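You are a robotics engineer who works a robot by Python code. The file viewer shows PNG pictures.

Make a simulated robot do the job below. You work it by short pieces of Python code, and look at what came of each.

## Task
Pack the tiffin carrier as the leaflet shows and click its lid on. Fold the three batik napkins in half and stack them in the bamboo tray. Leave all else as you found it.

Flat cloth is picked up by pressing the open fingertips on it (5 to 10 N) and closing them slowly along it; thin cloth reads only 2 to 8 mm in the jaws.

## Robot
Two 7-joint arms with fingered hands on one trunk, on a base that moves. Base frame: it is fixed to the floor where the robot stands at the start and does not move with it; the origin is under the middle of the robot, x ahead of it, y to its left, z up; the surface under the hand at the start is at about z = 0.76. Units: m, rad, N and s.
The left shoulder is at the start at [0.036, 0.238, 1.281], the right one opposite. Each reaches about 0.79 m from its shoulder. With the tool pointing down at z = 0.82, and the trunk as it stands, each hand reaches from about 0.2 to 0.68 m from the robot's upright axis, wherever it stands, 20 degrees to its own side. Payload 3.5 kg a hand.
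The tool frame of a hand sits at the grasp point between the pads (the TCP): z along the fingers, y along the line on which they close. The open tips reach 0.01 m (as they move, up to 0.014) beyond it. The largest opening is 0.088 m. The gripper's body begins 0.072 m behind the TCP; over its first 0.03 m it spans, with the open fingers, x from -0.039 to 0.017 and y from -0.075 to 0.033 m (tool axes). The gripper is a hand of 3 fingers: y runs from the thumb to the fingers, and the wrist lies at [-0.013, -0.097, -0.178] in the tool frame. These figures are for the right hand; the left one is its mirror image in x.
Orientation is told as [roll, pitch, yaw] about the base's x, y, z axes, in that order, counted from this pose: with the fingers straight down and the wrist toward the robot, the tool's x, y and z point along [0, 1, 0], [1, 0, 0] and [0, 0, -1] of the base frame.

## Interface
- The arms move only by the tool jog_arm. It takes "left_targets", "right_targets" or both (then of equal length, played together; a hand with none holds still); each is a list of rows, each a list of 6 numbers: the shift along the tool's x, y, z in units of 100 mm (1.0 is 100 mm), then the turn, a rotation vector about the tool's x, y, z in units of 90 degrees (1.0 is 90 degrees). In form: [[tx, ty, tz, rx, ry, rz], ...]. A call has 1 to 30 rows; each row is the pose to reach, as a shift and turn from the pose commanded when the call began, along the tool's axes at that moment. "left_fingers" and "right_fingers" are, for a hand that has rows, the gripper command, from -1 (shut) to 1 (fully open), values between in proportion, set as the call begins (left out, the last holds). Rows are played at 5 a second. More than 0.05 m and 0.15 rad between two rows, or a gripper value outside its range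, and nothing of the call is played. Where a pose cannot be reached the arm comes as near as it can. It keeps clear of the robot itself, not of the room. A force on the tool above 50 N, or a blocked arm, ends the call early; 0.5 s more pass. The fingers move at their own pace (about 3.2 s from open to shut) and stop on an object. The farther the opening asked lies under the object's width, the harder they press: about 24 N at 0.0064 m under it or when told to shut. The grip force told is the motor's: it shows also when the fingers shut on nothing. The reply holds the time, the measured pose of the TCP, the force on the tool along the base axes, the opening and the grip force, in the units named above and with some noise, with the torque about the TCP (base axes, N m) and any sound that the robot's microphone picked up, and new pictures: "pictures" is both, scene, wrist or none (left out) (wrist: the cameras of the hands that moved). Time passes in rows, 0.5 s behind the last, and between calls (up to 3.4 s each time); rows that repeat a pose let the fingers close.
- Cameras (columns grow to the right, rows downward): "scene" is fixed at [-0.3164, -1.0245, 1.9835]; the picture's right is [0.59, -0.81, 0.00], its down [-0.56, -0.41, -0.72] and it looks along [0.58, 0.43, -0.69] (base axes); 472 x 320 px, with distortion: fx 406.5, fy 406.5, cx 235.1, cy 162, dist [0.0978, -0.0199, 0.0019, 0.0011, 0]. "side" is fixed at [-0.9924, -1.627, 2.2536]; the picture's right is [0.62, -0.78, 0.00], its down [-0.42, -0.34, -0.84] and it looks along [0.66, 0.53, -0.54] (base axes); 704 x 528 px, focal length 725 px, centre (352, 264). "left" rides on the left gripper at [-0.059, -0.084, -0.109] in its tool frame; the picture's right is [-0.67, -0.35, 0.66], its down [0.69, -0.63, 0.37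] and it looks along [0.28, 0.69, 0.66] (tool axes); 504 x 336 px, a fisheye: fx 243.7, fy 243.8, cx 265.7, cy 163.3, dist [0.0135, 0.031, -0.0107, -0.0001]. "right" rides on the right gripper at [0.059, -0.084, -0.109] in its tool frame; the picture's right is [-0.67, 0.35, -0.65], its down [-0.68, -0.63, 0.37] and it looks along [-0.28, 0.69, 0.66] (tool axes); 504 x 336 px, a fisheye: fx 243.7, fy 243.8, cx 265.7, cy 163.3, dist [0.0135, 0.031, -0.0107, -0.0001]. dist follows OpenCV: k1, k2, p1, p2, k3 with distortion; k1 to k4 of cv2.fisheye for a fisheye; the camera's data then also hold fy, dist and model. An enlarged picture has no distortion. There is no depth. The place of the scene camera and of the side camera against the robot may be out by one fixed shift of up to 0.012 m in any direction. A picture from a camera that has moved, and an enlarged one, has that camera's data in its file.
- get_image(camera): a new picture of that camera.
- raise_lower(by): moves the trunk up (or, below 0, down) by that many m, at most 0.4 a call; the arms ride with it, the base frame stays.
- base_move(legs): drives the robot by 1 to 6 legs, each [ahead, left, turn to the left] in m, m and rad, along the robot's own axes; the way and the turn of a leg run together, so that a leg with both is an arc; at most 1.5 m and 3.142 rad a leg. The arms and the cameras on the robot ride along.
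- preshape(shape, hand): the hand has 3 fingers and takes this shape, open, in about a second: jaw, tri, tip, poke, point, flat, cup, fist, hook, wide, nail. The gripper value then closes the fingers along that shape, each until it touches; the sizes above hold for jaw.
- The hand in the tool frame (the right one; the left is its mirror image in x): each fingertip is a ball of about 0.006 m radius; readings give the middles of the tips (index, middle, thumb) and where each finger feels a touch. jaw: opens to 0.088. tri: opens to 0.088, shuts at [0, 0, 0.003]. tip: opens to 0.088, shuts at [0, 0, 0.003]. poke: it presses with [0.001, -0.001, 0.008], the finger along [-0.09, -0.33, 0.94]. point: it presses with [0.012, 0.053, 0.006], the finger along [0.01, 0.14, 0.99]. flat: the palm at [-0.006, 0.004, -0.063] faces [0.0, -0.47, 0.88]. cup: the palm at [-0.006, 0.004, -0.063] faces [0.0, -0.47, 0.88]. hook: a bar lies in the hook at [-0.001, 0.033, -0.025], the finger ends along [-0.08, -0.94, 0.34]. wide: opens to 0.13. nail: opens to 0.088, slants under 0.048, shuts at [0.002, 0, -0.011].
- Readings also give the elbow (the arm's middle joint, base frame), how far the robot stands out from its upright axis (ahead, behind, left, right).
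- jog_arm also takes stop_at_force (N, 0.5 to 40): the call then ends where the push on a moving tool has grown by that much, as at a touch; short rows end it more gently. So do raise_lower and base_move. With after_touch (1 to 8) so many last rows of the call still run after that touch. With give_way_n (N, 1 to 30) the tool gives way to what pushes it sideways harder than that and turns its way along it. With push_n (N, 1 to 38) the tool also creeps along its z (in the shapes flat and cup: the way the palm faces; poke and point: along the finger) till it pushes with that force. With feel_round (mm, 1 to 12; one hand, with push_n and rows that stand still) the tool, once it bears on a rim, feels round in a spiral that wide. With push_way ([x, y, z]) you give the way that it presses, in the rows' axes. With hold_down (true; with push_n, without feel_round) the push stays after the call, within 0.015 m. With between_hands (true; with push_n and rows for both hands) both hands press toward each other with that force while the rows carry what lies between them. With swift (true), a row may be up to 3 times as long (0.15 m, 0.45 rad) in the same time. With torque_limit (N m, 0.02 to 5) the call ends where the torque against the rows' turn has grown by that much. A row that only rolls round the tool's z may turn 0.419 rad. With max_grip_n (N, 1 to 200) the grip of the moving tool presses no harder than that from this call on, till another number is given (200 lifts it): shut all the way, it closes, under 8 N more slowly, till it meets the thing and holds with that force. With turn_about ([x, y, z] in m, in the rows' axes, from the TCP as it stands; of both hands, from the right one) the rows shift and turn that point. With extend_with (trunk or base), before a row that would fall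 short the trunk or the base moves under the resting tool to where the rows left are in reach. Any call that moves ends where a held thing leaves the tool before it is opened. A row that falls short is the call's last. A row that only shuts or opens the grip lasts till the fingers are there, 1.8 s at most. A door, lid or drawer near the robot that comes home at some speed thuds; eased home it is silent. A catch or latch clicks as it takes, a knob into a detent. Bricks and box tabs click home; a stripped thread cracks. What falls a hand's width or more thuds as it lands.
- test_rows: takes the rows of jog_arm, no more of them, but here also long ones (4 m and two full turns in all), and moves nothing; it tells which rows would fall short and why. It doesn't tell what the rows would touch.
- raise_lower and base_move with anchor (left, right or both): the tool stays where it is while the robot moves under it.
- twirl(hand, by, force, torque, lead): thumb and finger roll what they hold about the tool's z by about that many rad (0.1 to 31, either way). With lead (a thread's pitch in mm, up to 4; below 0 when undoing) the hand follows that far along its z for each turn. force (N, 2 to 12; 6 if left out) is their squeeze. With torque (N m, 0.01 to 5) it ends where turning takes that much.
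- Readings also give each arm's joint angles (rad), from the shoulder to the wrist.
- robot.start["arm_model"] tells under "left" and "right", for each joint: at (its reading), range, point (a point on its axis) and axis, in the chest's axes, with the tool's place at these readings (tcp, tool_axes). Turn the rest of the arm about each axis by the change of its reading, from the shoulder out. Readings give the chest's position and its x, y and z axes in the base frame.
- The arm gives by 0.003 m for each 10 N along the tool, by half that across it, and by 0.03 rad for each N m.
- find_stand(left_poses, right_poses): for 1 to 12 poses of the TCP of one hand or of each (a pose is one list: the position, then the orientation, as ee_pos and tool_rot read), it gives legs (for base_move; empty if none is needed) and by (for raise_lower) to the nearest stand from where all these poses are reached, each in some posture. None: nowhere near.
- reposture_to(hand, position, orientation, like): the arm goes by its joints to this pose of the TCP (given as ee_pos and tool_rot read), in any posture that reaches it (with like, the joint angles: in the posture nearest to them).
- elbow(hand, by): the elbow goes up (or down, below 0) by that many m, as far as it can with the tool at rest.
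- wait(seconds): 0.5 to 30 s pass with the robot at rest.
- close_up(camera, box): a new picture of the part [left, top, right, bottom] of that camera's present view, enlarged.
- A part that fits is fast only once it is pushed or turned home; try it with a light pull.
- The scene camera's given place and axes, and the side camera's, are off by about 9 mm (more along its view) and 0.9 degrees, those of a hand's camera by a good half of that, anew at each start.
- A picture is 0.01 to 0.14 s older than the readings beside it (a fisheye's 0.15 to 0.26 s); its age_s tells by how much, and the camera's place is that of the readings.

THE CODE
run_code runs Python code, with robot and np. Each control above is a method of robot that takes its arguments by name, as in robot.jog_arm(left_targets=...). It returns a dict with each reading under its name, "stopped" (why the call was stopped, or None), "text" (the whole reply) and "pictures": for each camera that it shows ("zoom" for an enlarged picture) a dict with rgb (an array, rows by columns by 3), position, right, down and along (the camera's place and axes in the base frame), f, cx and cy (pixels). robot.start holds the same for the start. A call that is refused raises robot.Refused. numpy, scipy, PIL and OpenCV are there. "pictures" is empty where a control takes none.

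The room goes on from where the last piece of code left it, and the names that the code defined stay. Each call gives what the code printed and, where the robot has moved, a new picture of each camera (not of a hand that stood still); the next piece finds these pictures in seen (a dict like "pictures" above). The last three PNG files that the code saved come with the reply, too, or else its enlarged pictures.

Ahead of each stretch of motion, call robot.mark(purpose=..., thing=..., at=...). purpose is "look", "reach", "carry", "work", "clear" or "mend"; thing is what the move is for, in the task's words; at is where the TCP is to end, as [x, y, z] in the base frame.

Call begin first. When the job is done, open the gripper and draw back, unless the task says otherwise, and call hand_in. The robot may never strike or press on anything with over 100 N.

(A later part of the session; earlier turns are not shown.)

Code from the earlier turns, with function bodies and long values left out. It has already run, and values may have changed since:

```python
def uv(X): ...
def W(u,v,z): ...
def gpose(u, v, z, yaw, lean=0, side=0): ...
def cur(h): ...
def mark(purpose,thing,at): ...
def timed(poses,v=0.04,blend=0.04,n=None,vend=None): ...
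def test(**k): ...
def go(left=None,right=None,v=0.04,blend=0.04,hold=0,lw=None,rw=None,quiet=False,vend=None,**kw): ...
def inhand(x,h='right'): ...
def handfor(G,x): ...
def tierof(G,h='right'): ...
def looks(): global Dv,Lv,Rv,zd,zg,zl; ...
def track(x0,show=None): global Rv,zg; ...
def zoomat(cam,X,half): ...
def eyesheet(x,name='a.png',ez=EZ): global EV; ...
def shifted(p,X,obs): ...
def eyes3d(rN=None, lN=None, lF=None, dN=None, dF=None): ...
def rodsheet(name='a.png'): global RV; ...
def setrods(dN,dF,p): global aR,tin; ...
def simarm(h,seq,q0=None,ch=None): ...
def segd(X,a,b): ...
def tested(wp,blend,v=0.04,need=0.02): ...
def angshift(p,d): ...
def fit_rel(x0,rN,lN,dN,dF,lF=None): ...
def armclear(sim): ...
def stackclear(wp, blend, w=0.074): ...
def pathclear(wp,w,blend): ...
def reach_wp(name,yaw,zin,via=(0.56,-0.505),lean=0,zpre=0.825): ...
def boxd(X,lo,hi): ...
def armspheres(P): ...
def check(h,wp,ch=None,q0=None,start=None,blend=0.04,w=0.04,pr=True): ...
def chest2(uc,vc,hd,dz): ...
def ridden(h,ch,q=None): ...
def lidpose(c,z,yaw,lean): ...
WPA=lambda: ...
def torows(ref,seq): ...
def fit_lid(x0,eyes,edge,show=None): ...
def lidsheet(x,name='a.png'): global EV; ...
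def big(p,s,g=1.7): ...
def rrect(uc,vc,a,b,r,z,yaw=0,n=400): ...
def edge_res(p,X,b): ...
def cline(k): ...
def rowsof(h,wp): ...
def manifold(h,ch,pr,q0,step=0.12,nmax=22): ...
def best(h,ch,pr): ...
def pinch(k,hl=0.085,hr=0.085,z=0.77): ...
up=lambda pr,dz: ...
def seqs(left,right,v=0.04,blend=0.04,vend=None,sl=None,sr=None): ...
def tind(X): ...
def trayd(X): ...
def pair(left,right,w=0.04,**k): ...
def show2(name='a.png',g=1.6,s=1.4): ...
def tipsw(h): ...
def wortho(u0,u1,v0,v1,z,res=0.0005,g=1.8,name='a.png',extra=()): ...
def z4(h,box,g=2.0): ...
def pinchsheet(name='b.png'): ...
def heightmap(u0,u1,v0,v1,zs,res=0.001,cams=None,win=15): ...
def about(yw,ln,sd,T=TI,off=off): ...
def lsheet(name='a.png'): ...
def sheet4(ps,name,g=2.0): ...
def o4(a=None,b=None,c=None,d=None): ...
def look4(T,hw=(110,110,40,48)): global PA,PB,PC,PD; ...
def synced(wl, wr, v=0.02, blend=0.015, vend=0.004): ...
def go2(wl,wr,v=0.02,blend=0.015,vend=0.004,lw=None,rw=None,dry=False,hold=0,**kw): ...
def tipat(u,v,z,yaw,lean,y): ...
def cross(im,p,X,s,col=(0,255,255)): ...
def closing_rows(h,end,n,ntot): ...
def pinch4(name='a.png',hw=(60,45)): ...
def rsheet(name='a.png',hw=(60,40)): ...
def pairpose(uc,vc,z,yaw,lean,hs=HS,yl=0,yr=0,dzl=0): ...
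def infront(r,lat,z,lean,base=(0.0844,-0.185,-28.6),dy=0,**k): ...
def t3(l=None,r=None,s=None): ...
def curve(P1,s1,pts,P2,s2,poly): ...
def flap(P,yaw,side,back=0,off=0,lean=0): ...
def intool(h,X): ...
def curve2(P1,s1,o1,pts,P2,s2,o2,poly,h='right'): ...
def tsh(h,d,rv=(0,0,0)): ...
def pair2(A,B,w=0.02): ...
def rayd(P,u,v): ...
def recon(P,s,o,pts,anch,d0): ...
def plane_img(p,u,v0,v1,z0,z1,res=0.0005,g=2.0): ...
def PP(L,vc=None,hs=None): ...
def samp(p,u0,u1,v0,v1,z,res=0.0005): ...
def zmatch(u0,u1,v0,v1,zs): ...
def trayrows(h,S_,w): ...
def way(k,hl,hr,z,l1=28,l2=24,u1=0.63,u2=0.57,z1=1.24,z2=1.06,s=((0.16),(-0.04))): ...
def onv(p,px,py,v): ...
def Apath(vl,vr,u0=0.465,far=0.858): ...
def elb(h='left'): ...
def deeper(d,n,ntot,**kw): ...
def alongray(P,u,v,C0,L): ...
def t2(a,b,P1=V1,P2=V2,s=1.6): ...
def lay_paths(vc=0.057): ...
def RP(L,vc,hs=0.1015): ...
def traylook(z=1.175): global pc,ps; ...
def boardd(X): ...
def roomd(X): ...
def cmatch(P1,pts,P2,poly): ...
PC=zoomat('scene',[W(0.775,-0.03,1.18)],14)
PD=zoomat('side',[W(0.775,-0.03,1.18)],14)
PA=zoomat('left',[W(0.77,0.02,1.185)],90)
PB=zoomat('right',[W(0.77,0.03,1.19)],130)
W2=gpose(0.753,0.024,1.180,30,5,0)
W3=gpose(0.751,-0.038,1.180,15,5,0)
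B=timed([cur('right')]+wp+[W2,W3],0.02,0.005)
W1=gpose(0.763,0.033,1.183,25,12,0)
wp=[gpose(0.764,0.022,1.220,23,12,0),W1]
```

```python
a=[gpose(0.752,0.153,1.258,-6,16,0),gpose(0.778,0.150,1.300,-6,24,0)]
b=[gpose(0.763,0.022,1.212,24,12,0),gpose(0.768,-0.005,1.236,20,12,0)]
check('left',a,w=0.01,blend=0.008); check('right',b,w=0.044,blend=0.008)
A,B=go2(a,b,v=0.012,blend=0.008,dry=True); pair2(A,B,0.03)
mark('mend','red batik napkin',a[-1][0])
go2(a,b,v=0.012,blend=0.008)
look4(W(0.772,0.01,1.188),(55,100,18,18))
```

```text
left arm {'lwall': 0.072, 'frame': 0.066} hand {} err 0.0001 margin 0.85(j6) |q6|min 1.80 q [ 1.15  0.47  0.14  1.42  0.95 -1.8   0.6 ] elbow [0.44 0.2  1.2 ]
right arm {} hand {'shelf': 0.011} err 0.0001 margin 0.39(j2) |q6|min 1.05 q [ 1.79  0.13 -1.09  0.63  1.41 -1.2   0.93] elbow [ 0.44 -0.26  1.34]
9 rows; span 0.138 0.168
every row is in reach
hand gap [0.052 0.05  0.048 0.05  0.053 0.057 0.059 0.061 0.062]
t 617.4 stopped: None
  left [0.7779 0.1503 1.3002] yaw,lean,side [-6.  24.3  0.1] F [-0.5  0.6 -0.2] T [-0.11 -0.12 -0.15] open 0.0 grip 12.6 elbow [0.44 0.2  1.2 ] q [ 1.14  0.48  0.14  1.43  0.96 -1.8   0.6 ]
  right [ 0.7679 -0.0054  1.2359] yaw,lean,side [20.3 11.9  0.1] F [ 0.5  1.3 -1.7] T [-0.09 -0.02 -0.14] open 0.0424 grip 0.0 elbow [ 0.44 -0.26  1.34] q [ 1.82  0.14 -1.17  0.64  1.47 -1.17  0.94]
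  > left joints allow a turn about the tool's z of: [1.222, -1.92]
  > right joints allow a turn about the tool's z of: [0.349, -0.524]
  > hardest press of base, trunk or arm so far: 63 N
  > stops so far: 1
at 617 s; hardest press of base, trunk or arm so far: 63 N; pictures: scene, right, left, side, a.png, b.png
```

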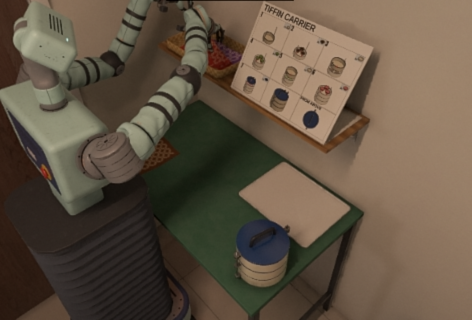

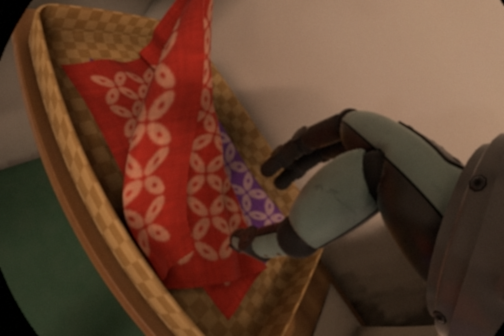

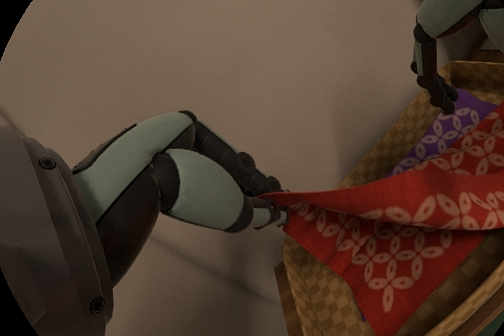

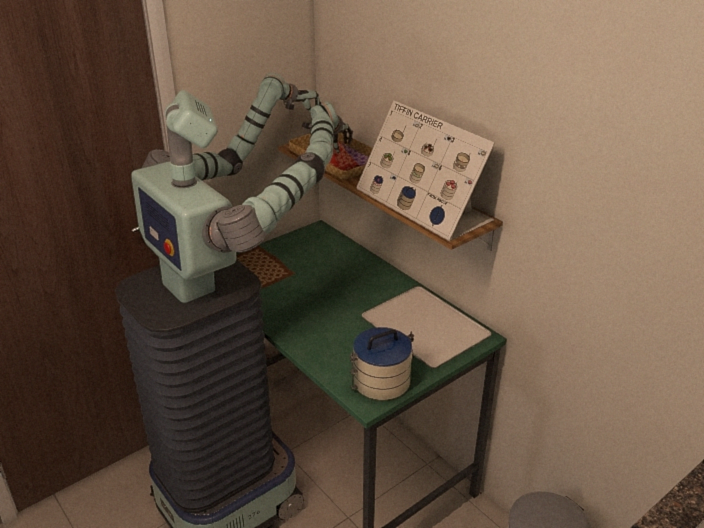

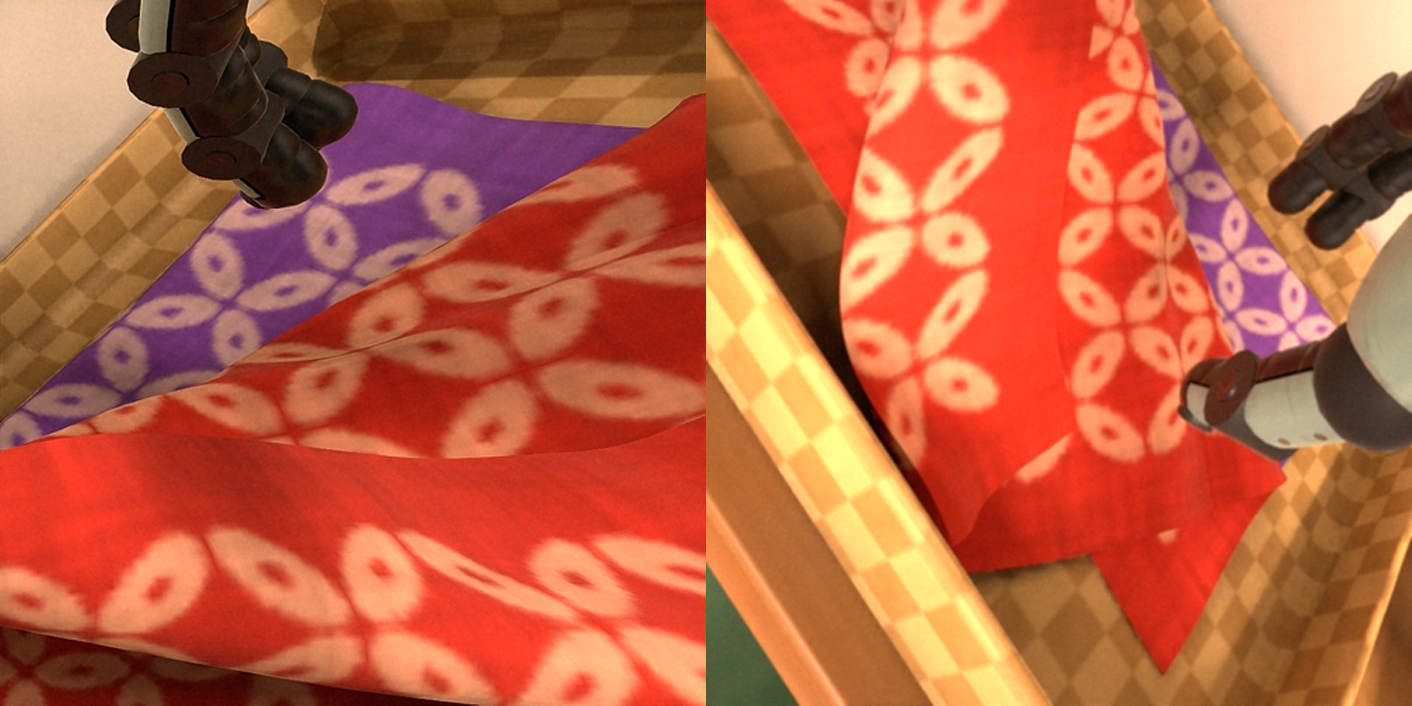

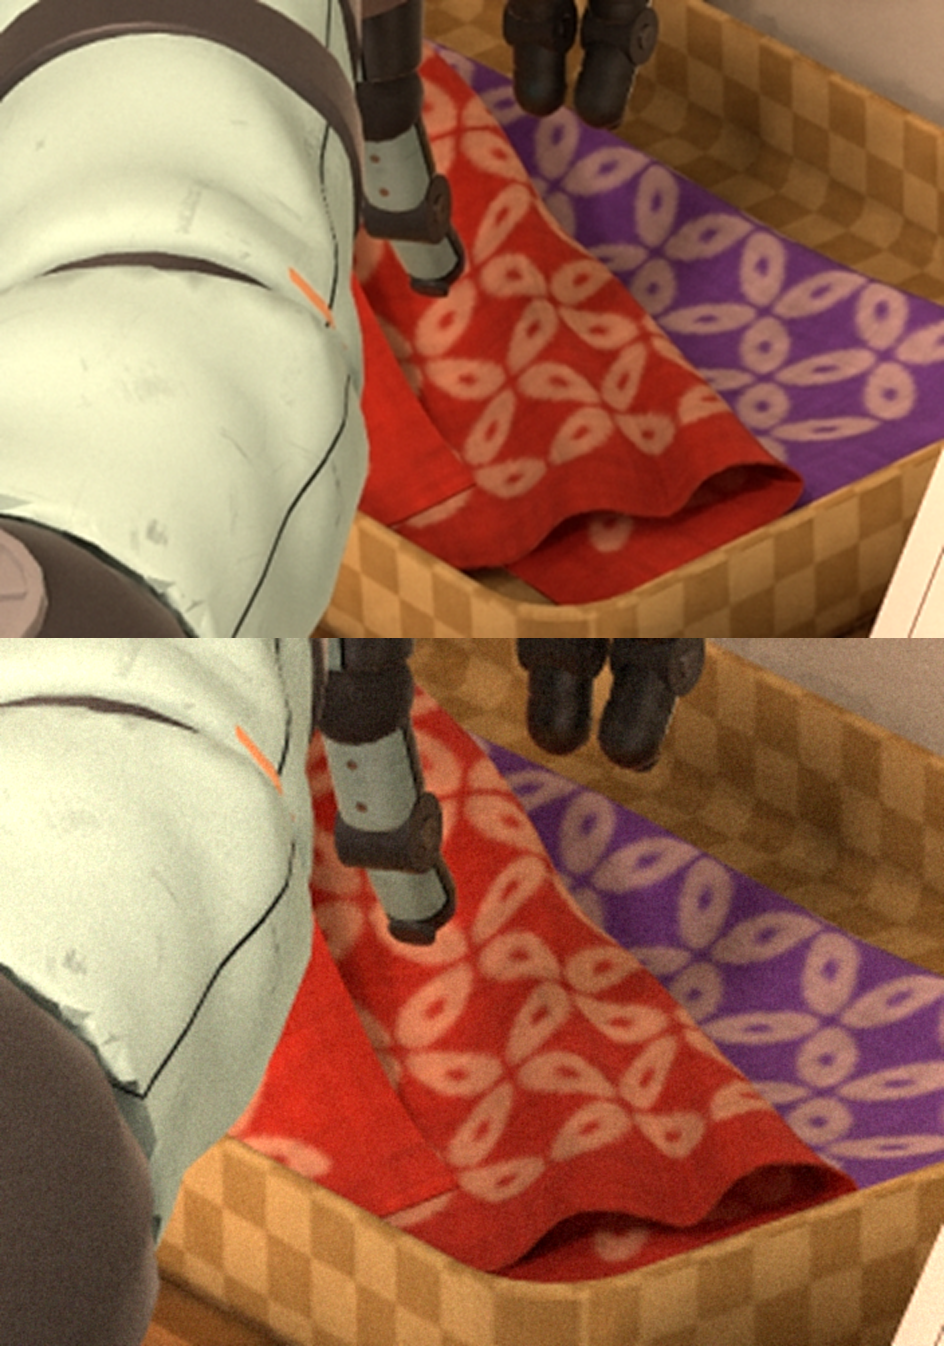

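```python
a=[gpose(0.765,0.135,1.385,-6,32,0),gpose(0.70,0.095,1.475,-10,40,0),gpose(0.60,0.02,1.485,-20,40,0),gpose(0.565,-0.02,1.44,-30,38,0)]
b=[gpose(0.73,-0.07,1.265,12,24,5),gpose(0.655,-0.15,1.275,5,30,25),gpose(0.59,-0.21,1.25,0,25,55),gpose(0.565,-0.215,1.22,0,15,75)]
q,_,_,_=check('left',a,w=0.01,blend=0.02); check('right',b,w=0.044,blend=0.02)
A,B=go2(a,b,v=0.03,blend=0.02,dry=True); pair2(A,B,0.04)
for yw in (-60,-90,-120,30,60,90):
    print(yw,end=' '); check('left',[gpose(0.565,-0.02,1.44,(yw-30)/2,38,0),gpose(0.565,-0.02,1.44,yw,38,0)],q0=q,start=a[-1],w=0.01)
```

```text
left arm {'lwall': 0.073, 'frame': 0.068} hand {} err 0.0 margin 0.30(j6) |q6|min 1.80 q [ 1.34  0.34  0.12  2.1   1.69 -2.55  1.37] elbow [0.46 0.14 1.24]
right arm {} hand {} err 0.0001 margin 0.27(j4) |q6|min 0.22 q [ 0.69  1.23 -0.7   2.21  0.54 -0.22  2.13] elbow [ 0.29 -0.62  1.21]
21 rows; span 0.174 0.327
every row is in reach
hand gap [0.068 0.083 0.107 0.131 0.156 0.181 0.207 0.231 0.247 0.26  0.274 0.289 0.294 0.291 0.284 0.279 0.275 0.271 0.269 0.267 0.266]
-60 left arm {} hand {} err 0.0 margin 0.32(j6) |q6|min 2.44 q [ 1.34  0.26  0.37  1.86  2.03 -2.44  0.92] elbow [0.46 0.13 1.23]
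-90 left arm {} hand {} err 0.0 margin 0.32(j6) |q6|min 2.44 q [ 1.4   0.31  0.39  1.45  2.5  -2.49  0.65] elbow [0.46 0.13 1.26]
-120 left arm {} hand {} err 0.0769 margin 0.01(j5) |q6|min 2.44 q [ 1.57  0.56 -0.09  0.86  2.85 -2.63  0.3 ] elbow [0.46 0.18 1.33]
30 left arm {'lwall': 0.049, 'frame': 0.042} hand {} err 0.0001 margin 0.04(j7) |q6|min 2.56 q [ 2.28  0.85 -1.38  1.91  2.29 -2.78  2.96] elbow [0.37 0.18 1.51]
60 left arm {'lwall': 0.049, 'frame': 0.042} hand {} err 0.0001 margin 0.01(j7) |q6|min 2.55 q [ 2.7   0.48 -2.06  1.49  2.65 -2.55  2.99] elbow [0.3  0.06 1.57]
90 left arm {'lwall': 0.049, 'frame': 0.042} hand {} err 0.1101 margin 0.01(j3) |q6|min 2.48 q [ 2.75 -0.09 -2.56  0.87  2.85 -2.75  2.96] elbow [ 0.28 -0.09  1.5 ]
at 617 s; hardest press of base, trunk or arm so far: 63 N; pictures: scene, side
```

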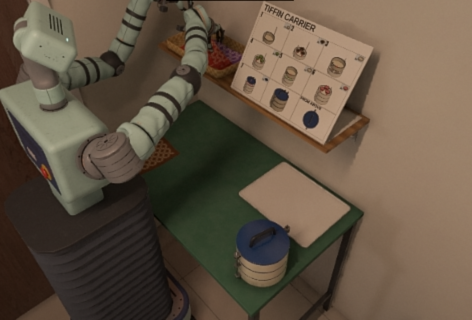

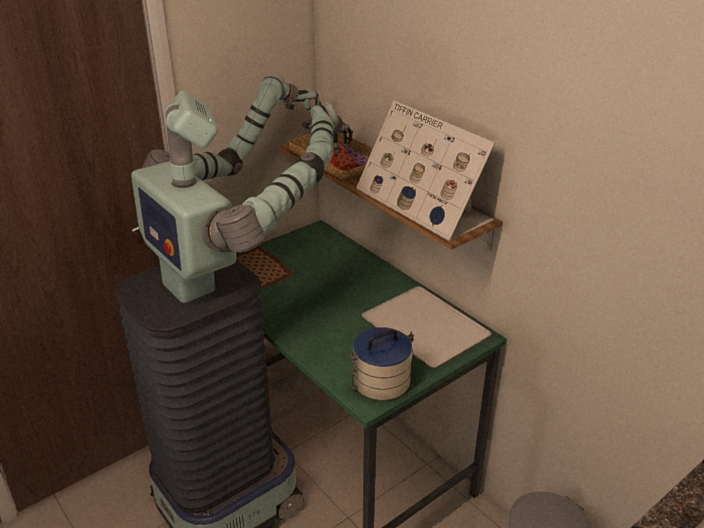

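```python
b=[gpose(0.74,-0.055,1.26,14,20,4),gpose(0.675,-0.125,1.275,7,28,20),gpose(0.61,-0.185,1.26,0,27,42),gpose(0.575,-0.20,1.235,0,22,62)]
check('right',b,w=0.044,blend=0.02)
mark('mend','red batik napkin',a[-1][0])
go2(a,b,v=0.028,blend=0.025,rw=0.04)
elb('left')
look4(W(0.57,-0.03,1.28),(150,150,55,60))
```

```text
right arm {} hand {} err 0.0001 margin 0.25(j4) |q6|min 0.49 q [ 0.88  1.24 -0.79  2.26  0.57 -0.49  2.12] elbow [ 0.32 -0.61  1.24]
t 622.6 stopped: None
  left [ 0.5643 -0.0191  1.4405] yaw,lean,side [-30.1  37.9  -0.1] F [-0.2  1.1  0.4] T [ 0.03 -0.09 -0.12] open 0.0 grip 11.9 elbow [0.45 0.18 1.25] q [ 1.33  0.49  0.04  2.1   1.68 -2.37  1.34]
  right [ 0.5738 -0.199   1.2334] yaw,lean,side [-0.2 22.3 62.3] F [0.9 0.6 0.2] T [-0.19 -0.02 -0.11] open 0.0398 grip 0.1 elbow [ 0.32 -0.61  1.24] q [ 0.88  1.22 -0.79  2.27  0.55 -0.52  2.15]
  > left joints allow a turn about the tool's z of: [1.745, -1.222]
  > right joints allow a turn about the tool's z of: [2.269, -6.283]
  > hardest press of base, trunk or arm so far: 63 N
  > stops so far: 1
left elbow [0.454 0.182 1.255] {'lwall': 0.089, 'frame': 0.084}
at 624 s; hardest press of base, trunk or arm so far: 63 N; pictures: scene, right, left, side, a.png, b.png
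```

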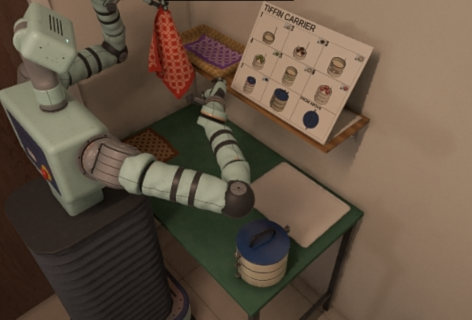

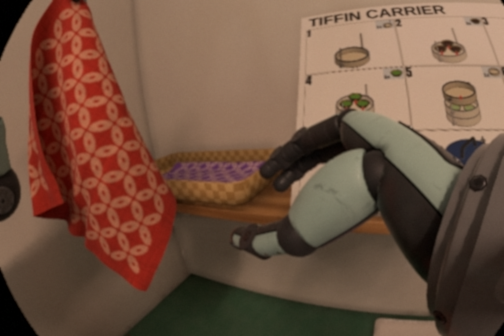

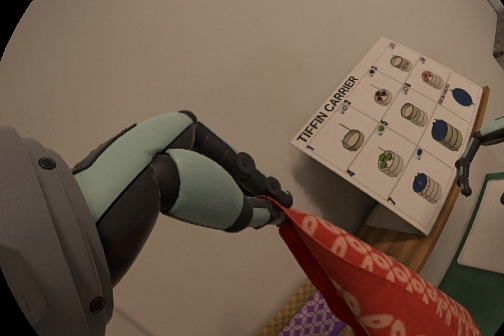

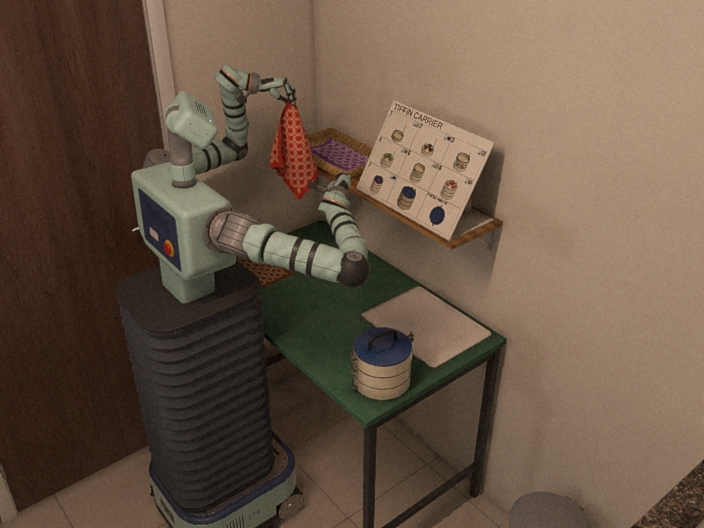

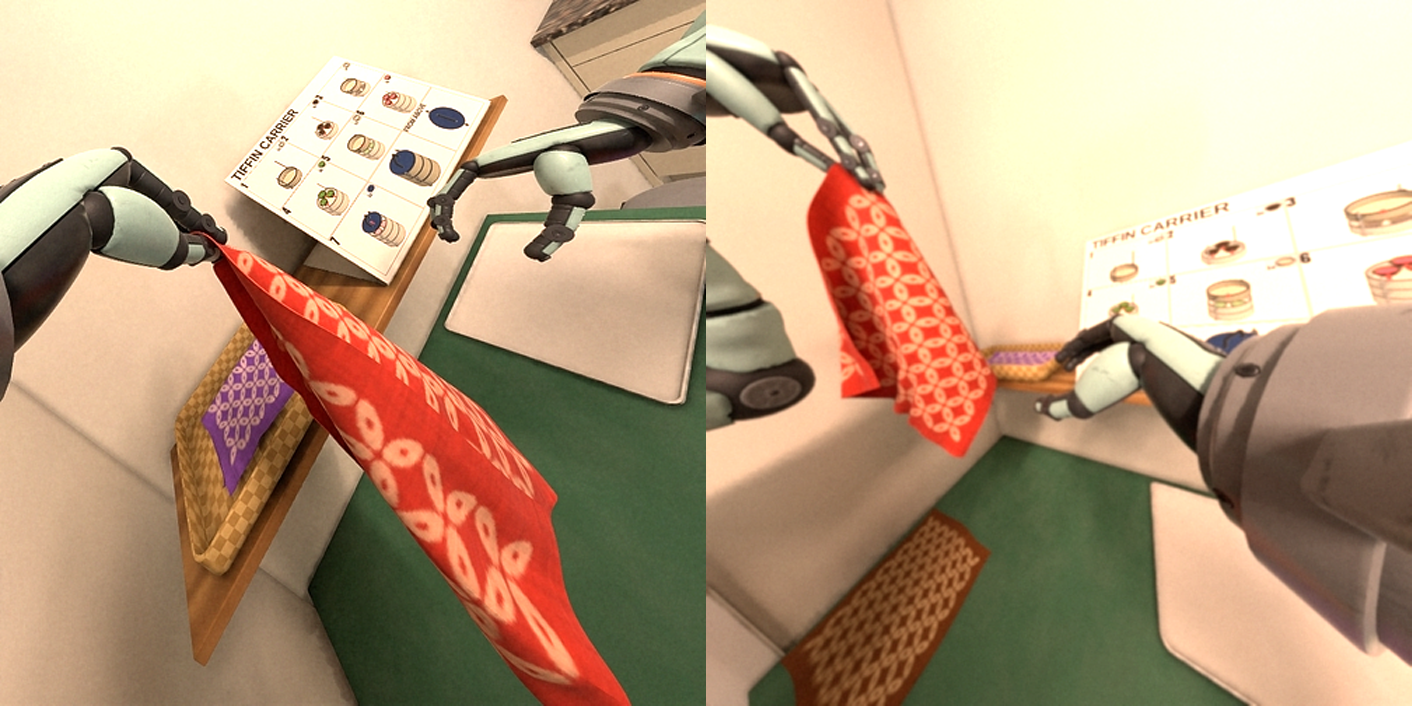

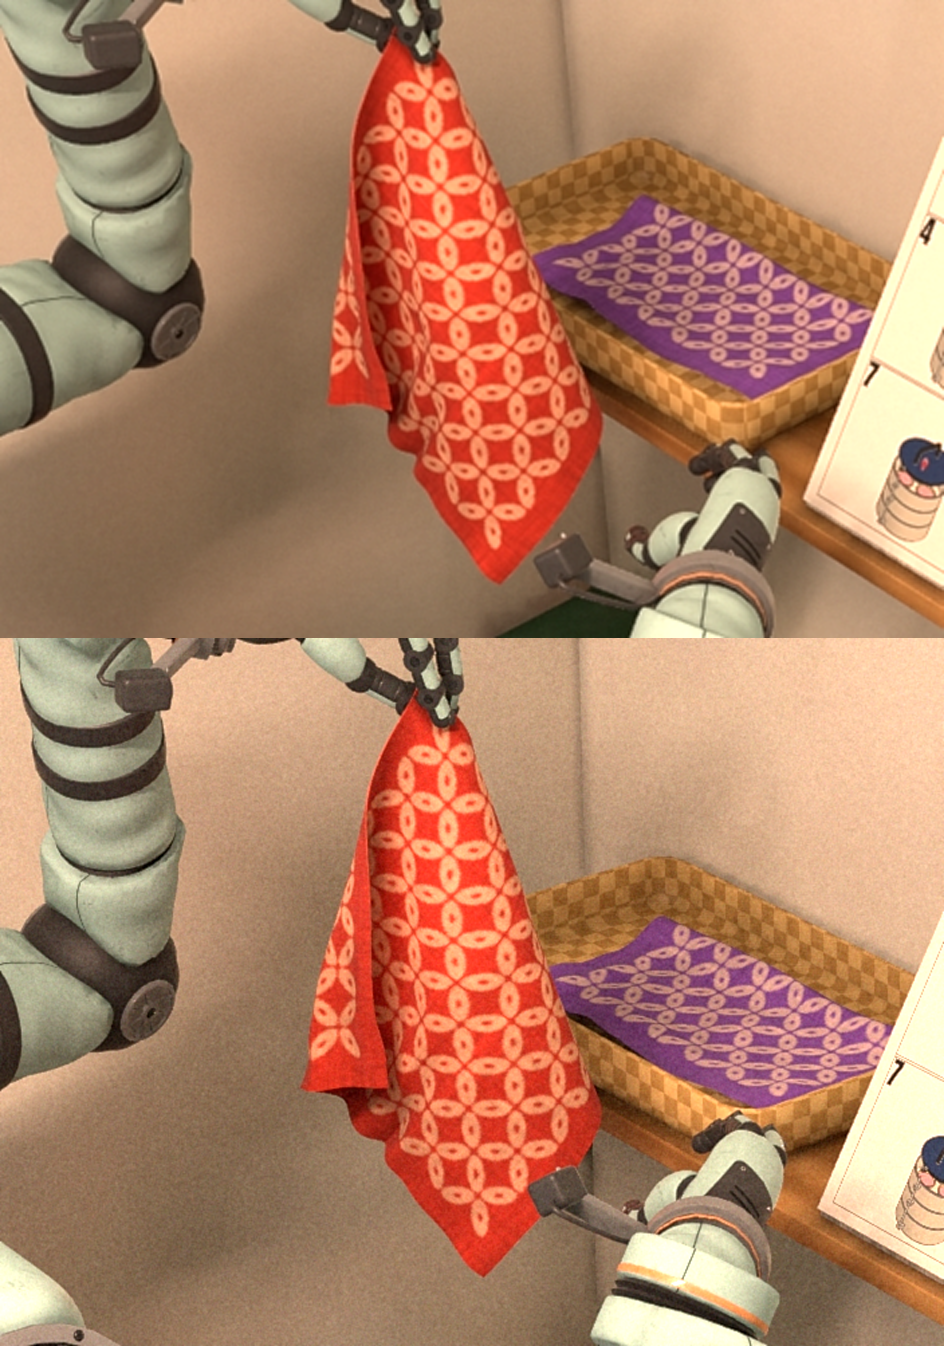

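```python
print('RT',o4(None,(878,390),(388,410),(387,1088)))
print('bulge',o4(None,(841,398),(330,403),(302,1087)))
print('BR',o4(None,(960,457),(500,583),(483,1276)))
RTw=o4(None,(878,390),(388,410),(387,1088))[0]
look4(W(*(RTw+[0,0.01,0.03])),(90,45,16,16))
```

```text
RT (array([ 0.5102, -0.0235,  1.2397]), [0.0007, 0.0035, 0.0035])
bulge (array([0.4917, 0.0206, 1.2322]), [0.0022, 0.0021, 0.0035])
BR (array([ 0.5367, -0.0728,  1.1364]), [0.0033, 0.0043, 0.0011])
at 626 s; hardest press of base, trunk or arm so far: 63 N; pictures: a.png, b.png
```

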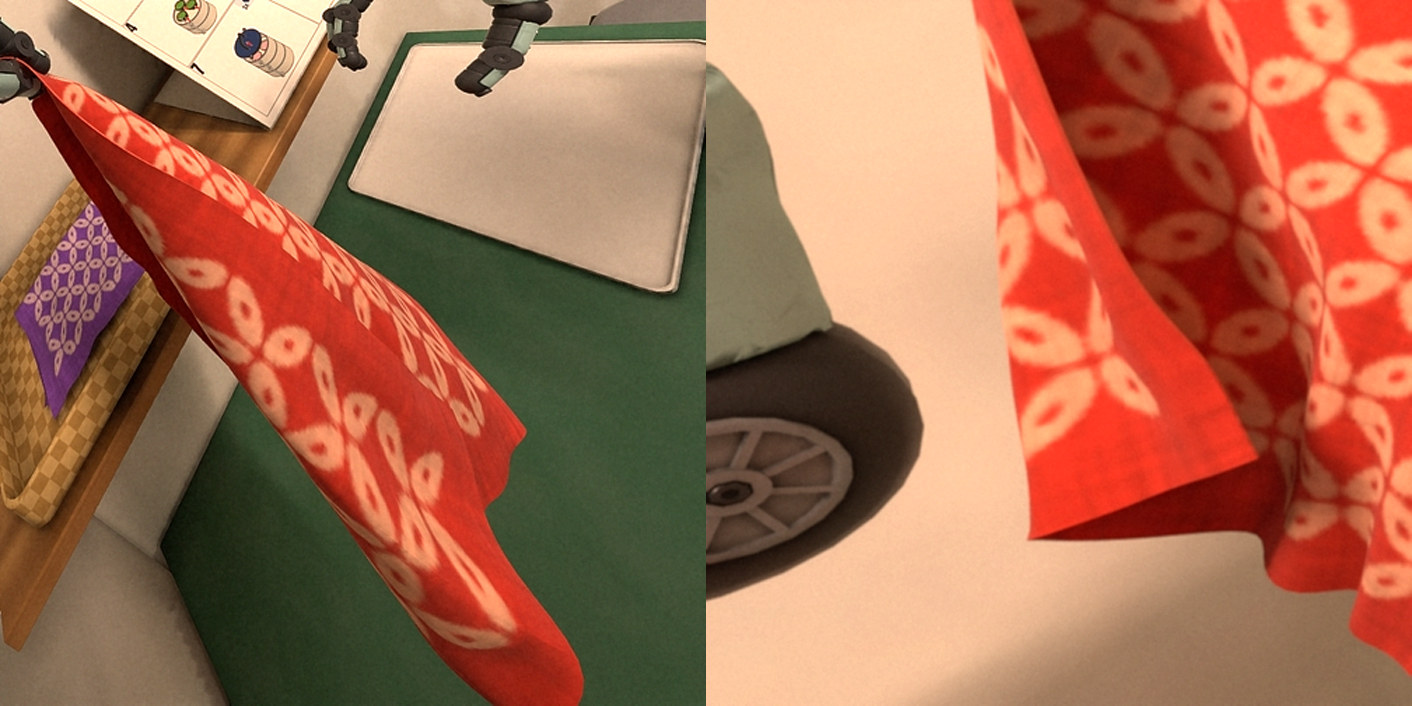

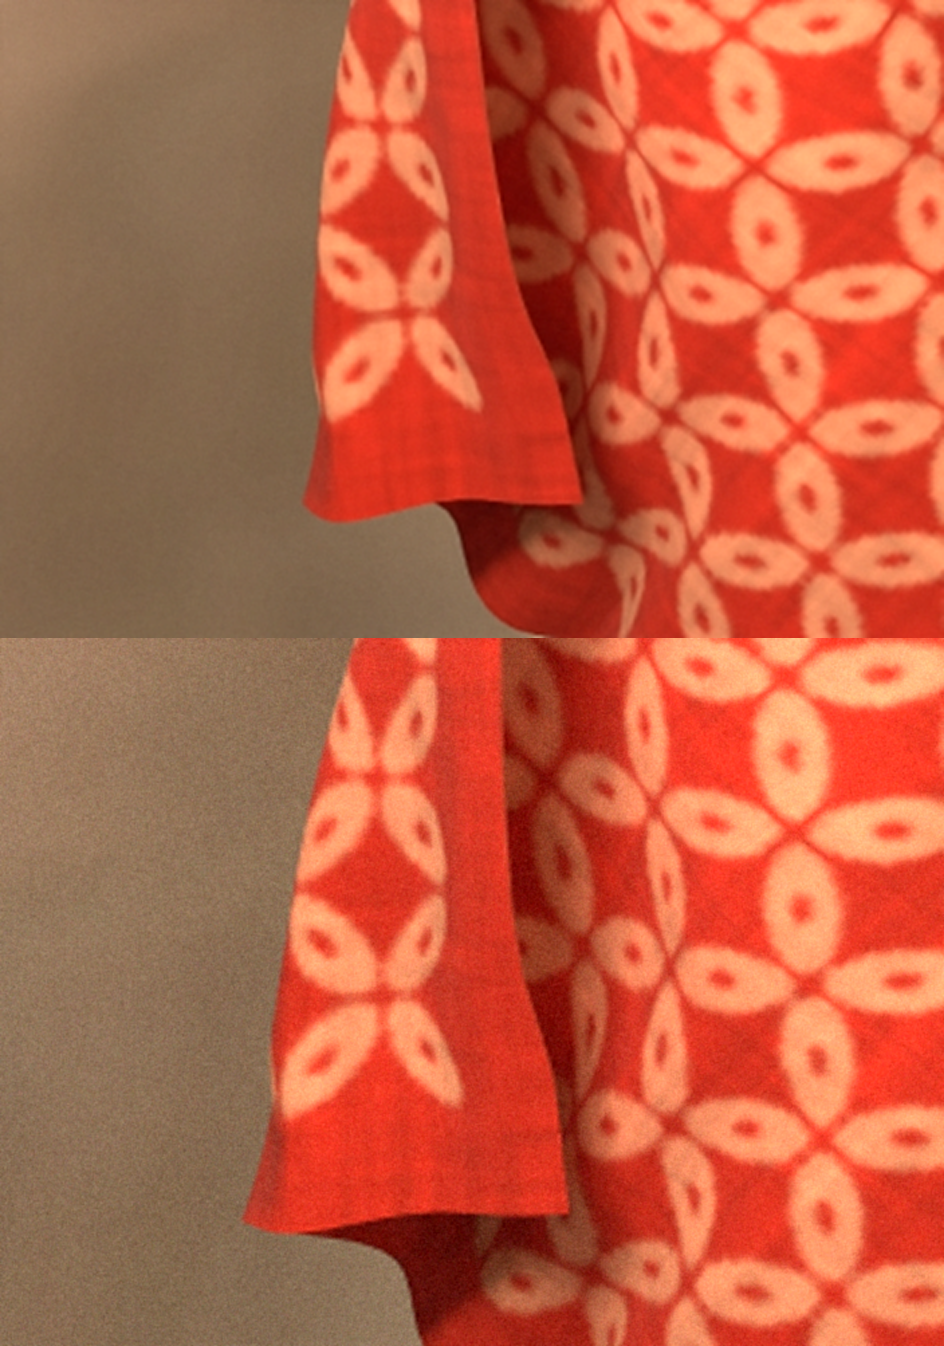

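```python
print('RT',o4(None,(1257,458),(582,503),(570,1214)))
print('petal tip',o4((443,455),(1157,415),(480,410),(460,1107)))
print('r1c1',o4((412,512),(1097,365),(410,312),(383,997)))
print('r1c2',o4((345,432),(1033,210),(383,125),(375,778)))
print('bulge',o4(None,(1030,540),(305,500),(245,1220)))
print('sheet a',o4(None,(1238,222),(582,250),(580,955)))
print('sheet b',o4(None,(1335,365),(670,412),(675,1122)))
old=(PA,PB,PC,PD)
look4(W(*(RTw+[0,0.01,0.03])),(90,45,16,16))
print([float(np.abs(a_['rgb'].astype(float)-b_['rgb']).mean()) for a_,b_ in zip(old,(PA,PB,PC,PD))])
```

```text
RT (array([ 0.5147, -0.0291,  1.2412]), [0.0016, 0.0012, 0.0005])
petal tip (array([ 0.5081, -0.0114,  1.2539]), [0.0007, 0.001, 0.0011, 0.0005])
r1c1 (array([0.5074, 0.008 , 1.2647]), [0.0012, 0.0015, 0.0012, 0.0003])
r1c2 (array([0.5071, 0.0041, 1.3009]), [0.0002, 0.0014, 0.0008, 0.0007])
bulge (array([0.4892, 0.0206, 1.2295]), [0.0011, 0.0005, 0.0006])
sheet a (array([ 0.5189, -0.0365,  1.2892]), [0.0077, 0.0022, 0.0063])
sheet b (array([ 0.5283, -0.0396,  1.2572]), [0.0031, 0.0013, 0.002])
[6.795347537163013, 4.228232342319644, 0.686560225280272, 2.605020374196511]
at 626 s; hardest press of base, trunk or arm so far: 63 N; pictures: a.png, b.png
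```

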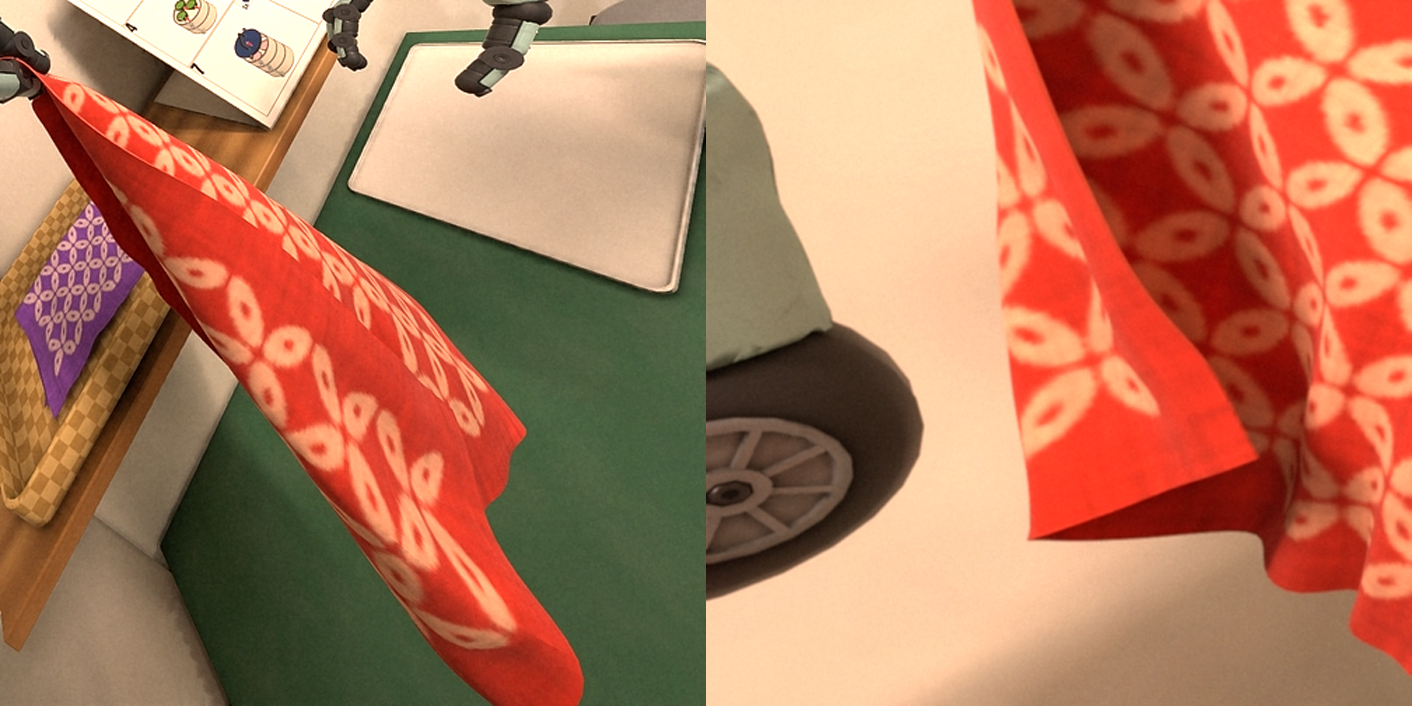

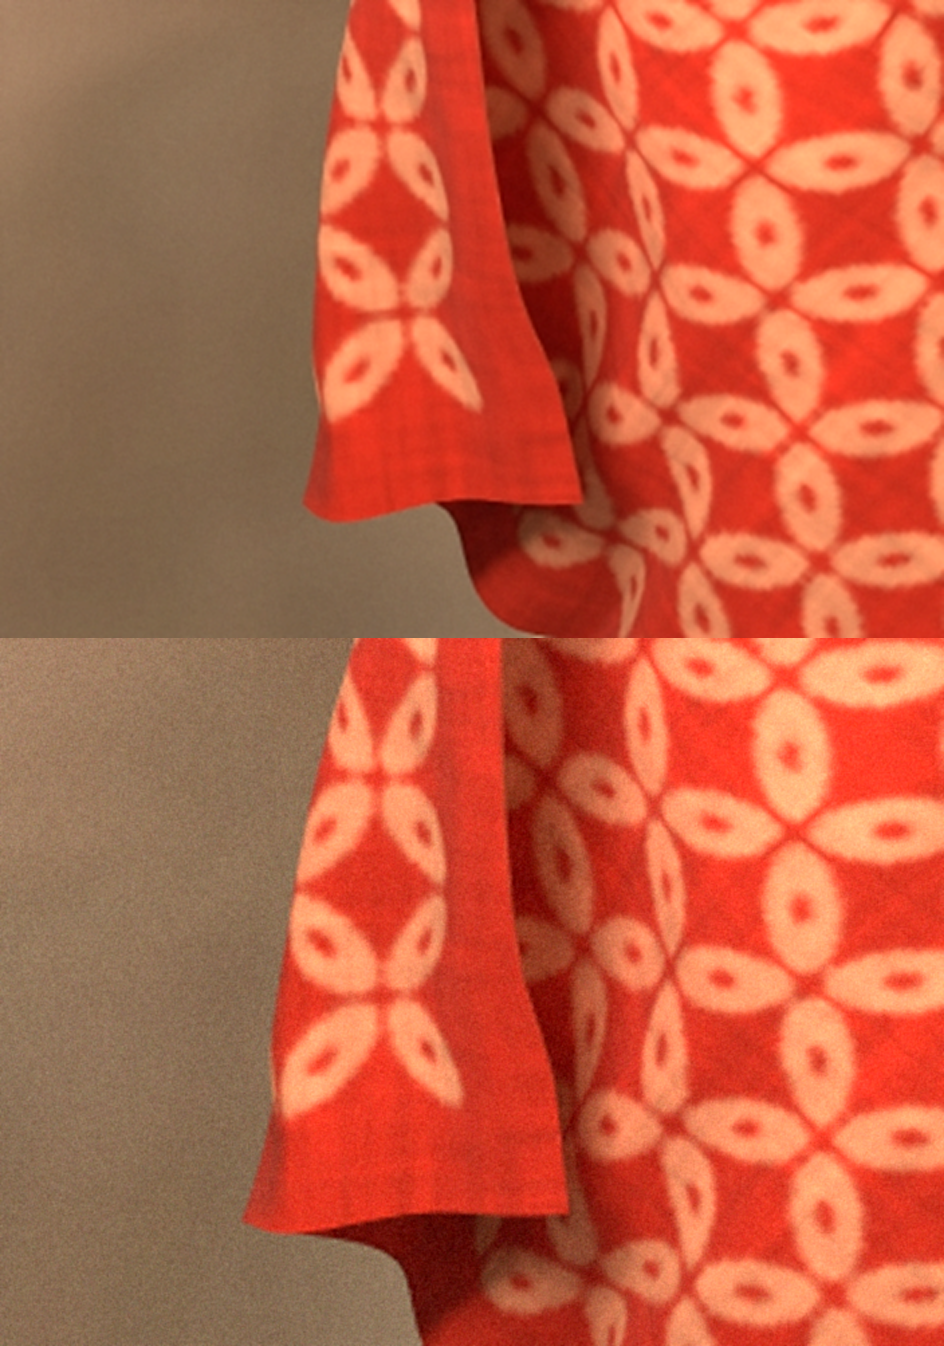

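```python
Rp=[(1178,118),(1238,222),(1285,438),(1255,98),(1335,365),(1340,497),(1285,195),(1322,292),(1335,70)]
Cp=[(535,100),(582,250),(610,535),(630,140),(662,285),(670,412),(700,548),(757,165),(780,300),(795,435),(590,385)]
Dp=[(548,775),(580,955),(597,1272),(653,812),(672,975),(675,1122),(688,1283),(790,832),(815,985),(820,1142),(570,1100)]
for r_ in Rp:
    res=sorted(((max(e),i,X) for i in range(len(Cp)) for X,e in [o4(None,r_,Cp[i],Dp[i])]),key=lambda t:t[0])
    print(r_,[(round(e,4),i,X.round(3).tolist()) for e,i,X in res[:2]])
```

```text
(1178, 118) [(0.0019, 3, [0.519, -0.051, 1.314]), (0.0046, 8, [0.506, -0.106, 1.31])]
(1238, 222) [(0.001, 0, [0.538, 0.006, 1.292]), (0.003, 4, [0.517, -0.059, 1.292])]
(1285, 438) [(0.004, 6, [0.508, -0.072, 1.252]), (0.0044, 10, [0.533, -0.001, 1.241])]
(1255, 98) [(0.003, 7, [0.526, -0.074, 1.316]), (0.0039, 8, [0.51, -0.105, 1.31])]
(1335, 365) [(0.0017, 1, [0.554, 0.027, 1.249]), (0.0031, 5, [0.528, -0.04, 1.257])]
(1340, 497) [(0.0019, 2, [0.53, -0.011, 1.22]), (0.0026, 6, [0.524, -0.045, 1.233])]
(1285, 195) [(0.0018, 3, [0.538, -0.022, 1.297]), (0.0028, 8, [0.52, -0.086, 1.298])]
(1322, 292) [(0.0017, 4, [0.536, -0.029, 1.274]), (0.0026, 0, [0.563, 0.048, 1.268])]
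(1335, 70) [(0.0055, 7, [0.53, -0.076, 1.317]), (0.0088, 8, [0.513, -0.107, 1.312])]
at 626 s; hardest press of base, trunk or arm so far: 63 N; pictures: none, as the robot has not moved
```

```python
Pn=np.array([0.508,-0.0114,1.254])
for yw in (-10,-20,-30):
  for sd in (70,85):
    e=flap(Pn,yw,sd,0,0); e0=flap(Pn,yw,sd,0.06,0)
    print(yw,sd,uv(e[1][:,2]).round(2),uv(e[1][:,1]).round(2),end=' '); check('right',[e0,e],w=0.04,blend=0.02)
```

```text
-10 70 [ 0.16  0.93 -0.34] [ 0.98 -0.17  0.  ] right arm {} hand {} err 0.0001 margin 0.08(j4) |q6|min 0.54 q [ 1.22  0.53 -0.95  2.29  0.8  -1.57  2.92] elbow [ 0.44 -0.43  1.21]
-10 85 [ 0.17  0.98 -0.09] [ 0.98 -0.17  0.  ] right arm {} hand {} err 0.0001 margin 0.07(j4) |q6|min 0.53 q [ 0.89  0.39 -0.85  2.29  0.42 -1.35  2.77] elbow [ 0.4  -0.42  1.11]
-20 70 [ 0.32  0.88 -0.34] [ 0.94 -0.34  0.  ] right arm {} hand {} err 0.0001 margin 0.01(j7) |q6|min 0.56 q [ 1.09  0.3  -0.86  2.29  0.78 -1.97  2.98] elbow [ 0.43 -0.37  1.15]
-20 85 [ 0.34  0.94 -0.09] [ 0.94 -0.34  0.  ] right arm {} hand {} err 0.0008 margin 0.01(j4) |q6|min 0.54 q [ 0.87  0.26 -0.88  2.3   0.32 -1.64  2.88] elbow [ 0.39 -0.38  1.09]
-30 70 [ 0.47  0.81 -0.34] [ 0.87 -0.5   0.  ] right arm {} hand {} err 0.0051 margin 0.01(j4) |q6|min 0.56 q [ 0.98  0.06 -0.82  2.25  0.66 -2.27  2.99] elbow [ 0.4  -0.31  1.11]
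-30 85 [ 0.5   0.86 -0.09] [ 0.87 -0.5   0.  ] right arm {} hand {} err 0.0091 margin 0.01(j4) |q6|min 0.55 q [ 0.84  0.1  -0.92  2.27  0.21 -1.88  2.94] elbow [ 0.37 -0.34  1.07]
at 626 s; hardest press of base, trunk or arm so far: 63 N; pictures: none, as the robot has not moved
```

```python
Lp=gpose(0.598,-0.025,1.44,5,40,0)
c,s=np.cos(np.radians(35)),np.sin(np.radians(35)); d=Pn[:2]-np.array([0.5643,-0.0191]); Pp=np.array([0.598+c*d[0]-s*d[1],-0.025+s*d[0]+c*d[1],1.254]); print(Pp)
pre=flap(Pp,12,72,0.075,-0.008)
check('left',[Lp],w=0.01); check('right',[pre,flap(Pp,12,72,0,0)],w=0.04,blend=0.005)
A,B=go2([Lp],[pre],v=0.02,blend=0.02,dry=True); pair2(A,B,0.04)
```

```text
[ 0.5475 -0.051   1.254 ]
left arm {} hand {} err 0.0001 margin 0.04(j6) |q6|min 2.37 q [ 1.53  0.57 -0.44  2.01  1.59 -2.82  2.13] elbow [0.46 0.17 1.32]
right arm {} hand {} err 0.0001 margin 0.26(j4) |q6|min 0.25 q [ 1.31  0.91 -1.09  2.07  0.98 -0.52  2.24] elbow [ 0.41 -0.52  1.27]
13 rows; span 0.195 0.271
every row is in reach
hand gap [0.243 0.234 0.224 0.214 0.204 0.194 0.184 0.175 0.161 0.15  0.142 0.137 0.134]
at 626 s; hardest press of base, trunk or arm so far: 63 N; pictures: scene, side
```

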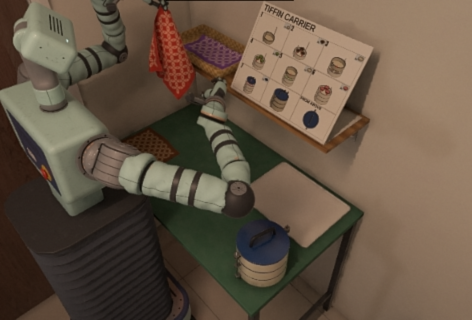

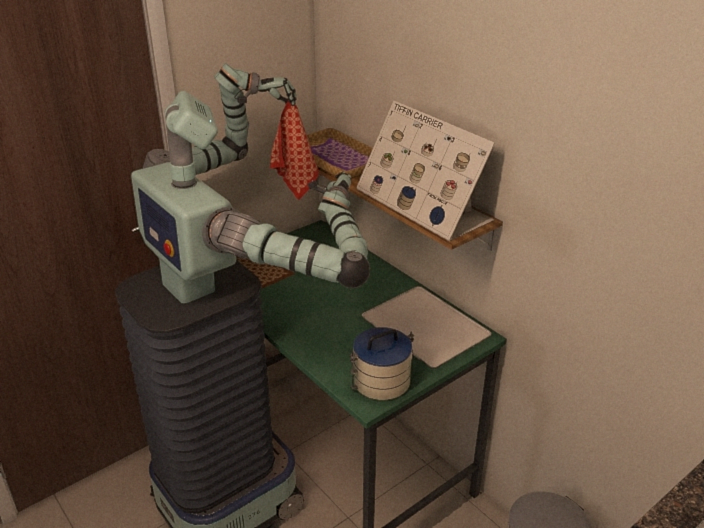

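```python
Lp=gpose(0.602,-0.005,1.42,0,43,0)
c,s=np.cos(np.radians(30)),np.sin(np.radians(30)); Pp=np.array([0.602+c*d[0]-s*d[1],-0.005+s*d[0]+c*d[1],1.234]); print(Pp)
pre=flap(Pp,8,72,0.08,-0.008)
check('left',[Lp],w=0.01); check('right',[pre,flap(Pp,8,72,0,0)],w=0.04,blend=0.005)
mark('mend','red batik napkin',pre[0])
go2([Lp],[pre],v=0.02,blend=0.02)
```

```text
[ 0.5494 -0.0265  1.234 ]
left arm {} hand {} err 0.0001 margin 0.26(j6) |q6|min 2.37 q [ 1.34  0.47 -0.25  2.13  1.26 -2.6   1.71] elbow [0.46 0.17 1.25]
right arm {} hand {} err 0.0001 margin 0.25(j4) |q6|min 0.50 q [ 1.21  0.76 -1.01  2.06  0.84 -0.71  2.36] elbow [ 0.42 -0.49  1.23]
t 629.0 stopped: None
  left [ 0.6025 -0.0051  1.4205] yaw,lean,side [-0.2 43.1 -0. ] F [ 0.4  0.5 -0.3] T [-0.01 -0.16 -0.08] open 0.0 grip 12.1 elbow [0.45 0.16 1.25] q [ 1.33  0.46 -0.23  2.14  1.26 -2.62  1.7 ]
  right [ 0.553  -0.1055  1.259 ] yaw,lean,side [ 7.7  0.1 71.6] F [ 0.5  0.1 -1. ] T [ 0.26 -0.33  0.03] open 0.0398 grip 0.0 elbow [ 0.38 -0.56  1.27] q [ 1.24  1.06 -1.01  2.16  1.02 -0.55  2.23]
  > left joints allow a turn about the tool's z of: [2.618, -1.047]
  > right joints allow a turn about the tool's z of: [1.745, -6.283]
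  > hardest press of base, trunk or arm so far: 63 N
  > stops so far: 1
at 629 s; hardest press of base, trunk or arm so far: 63 N; pictures: scene, right, left, side
```

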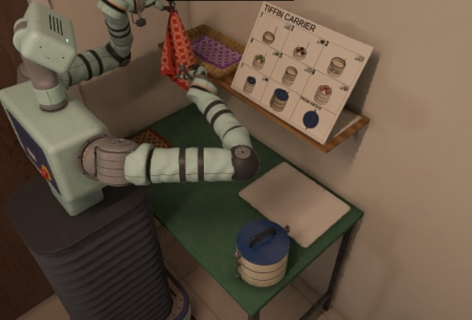

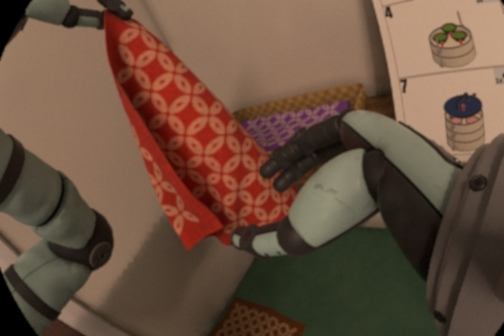

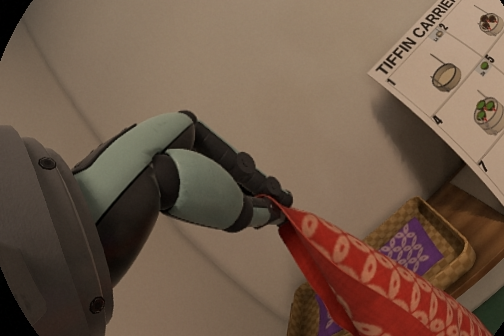

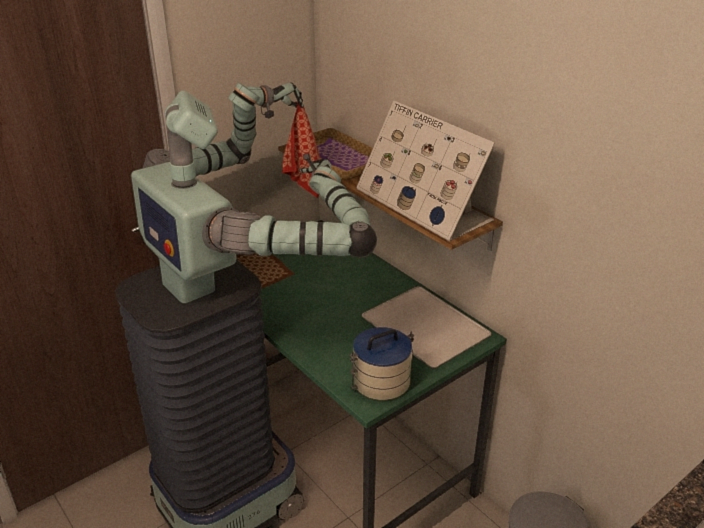

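```python
look4(W(*(Pp+[0,0.0,0.015])),(90,75,18,18))
```

```text
at 630 s; hardest press of base, trunk or arm so far: 63 N; pictures: a.png, b.png
```

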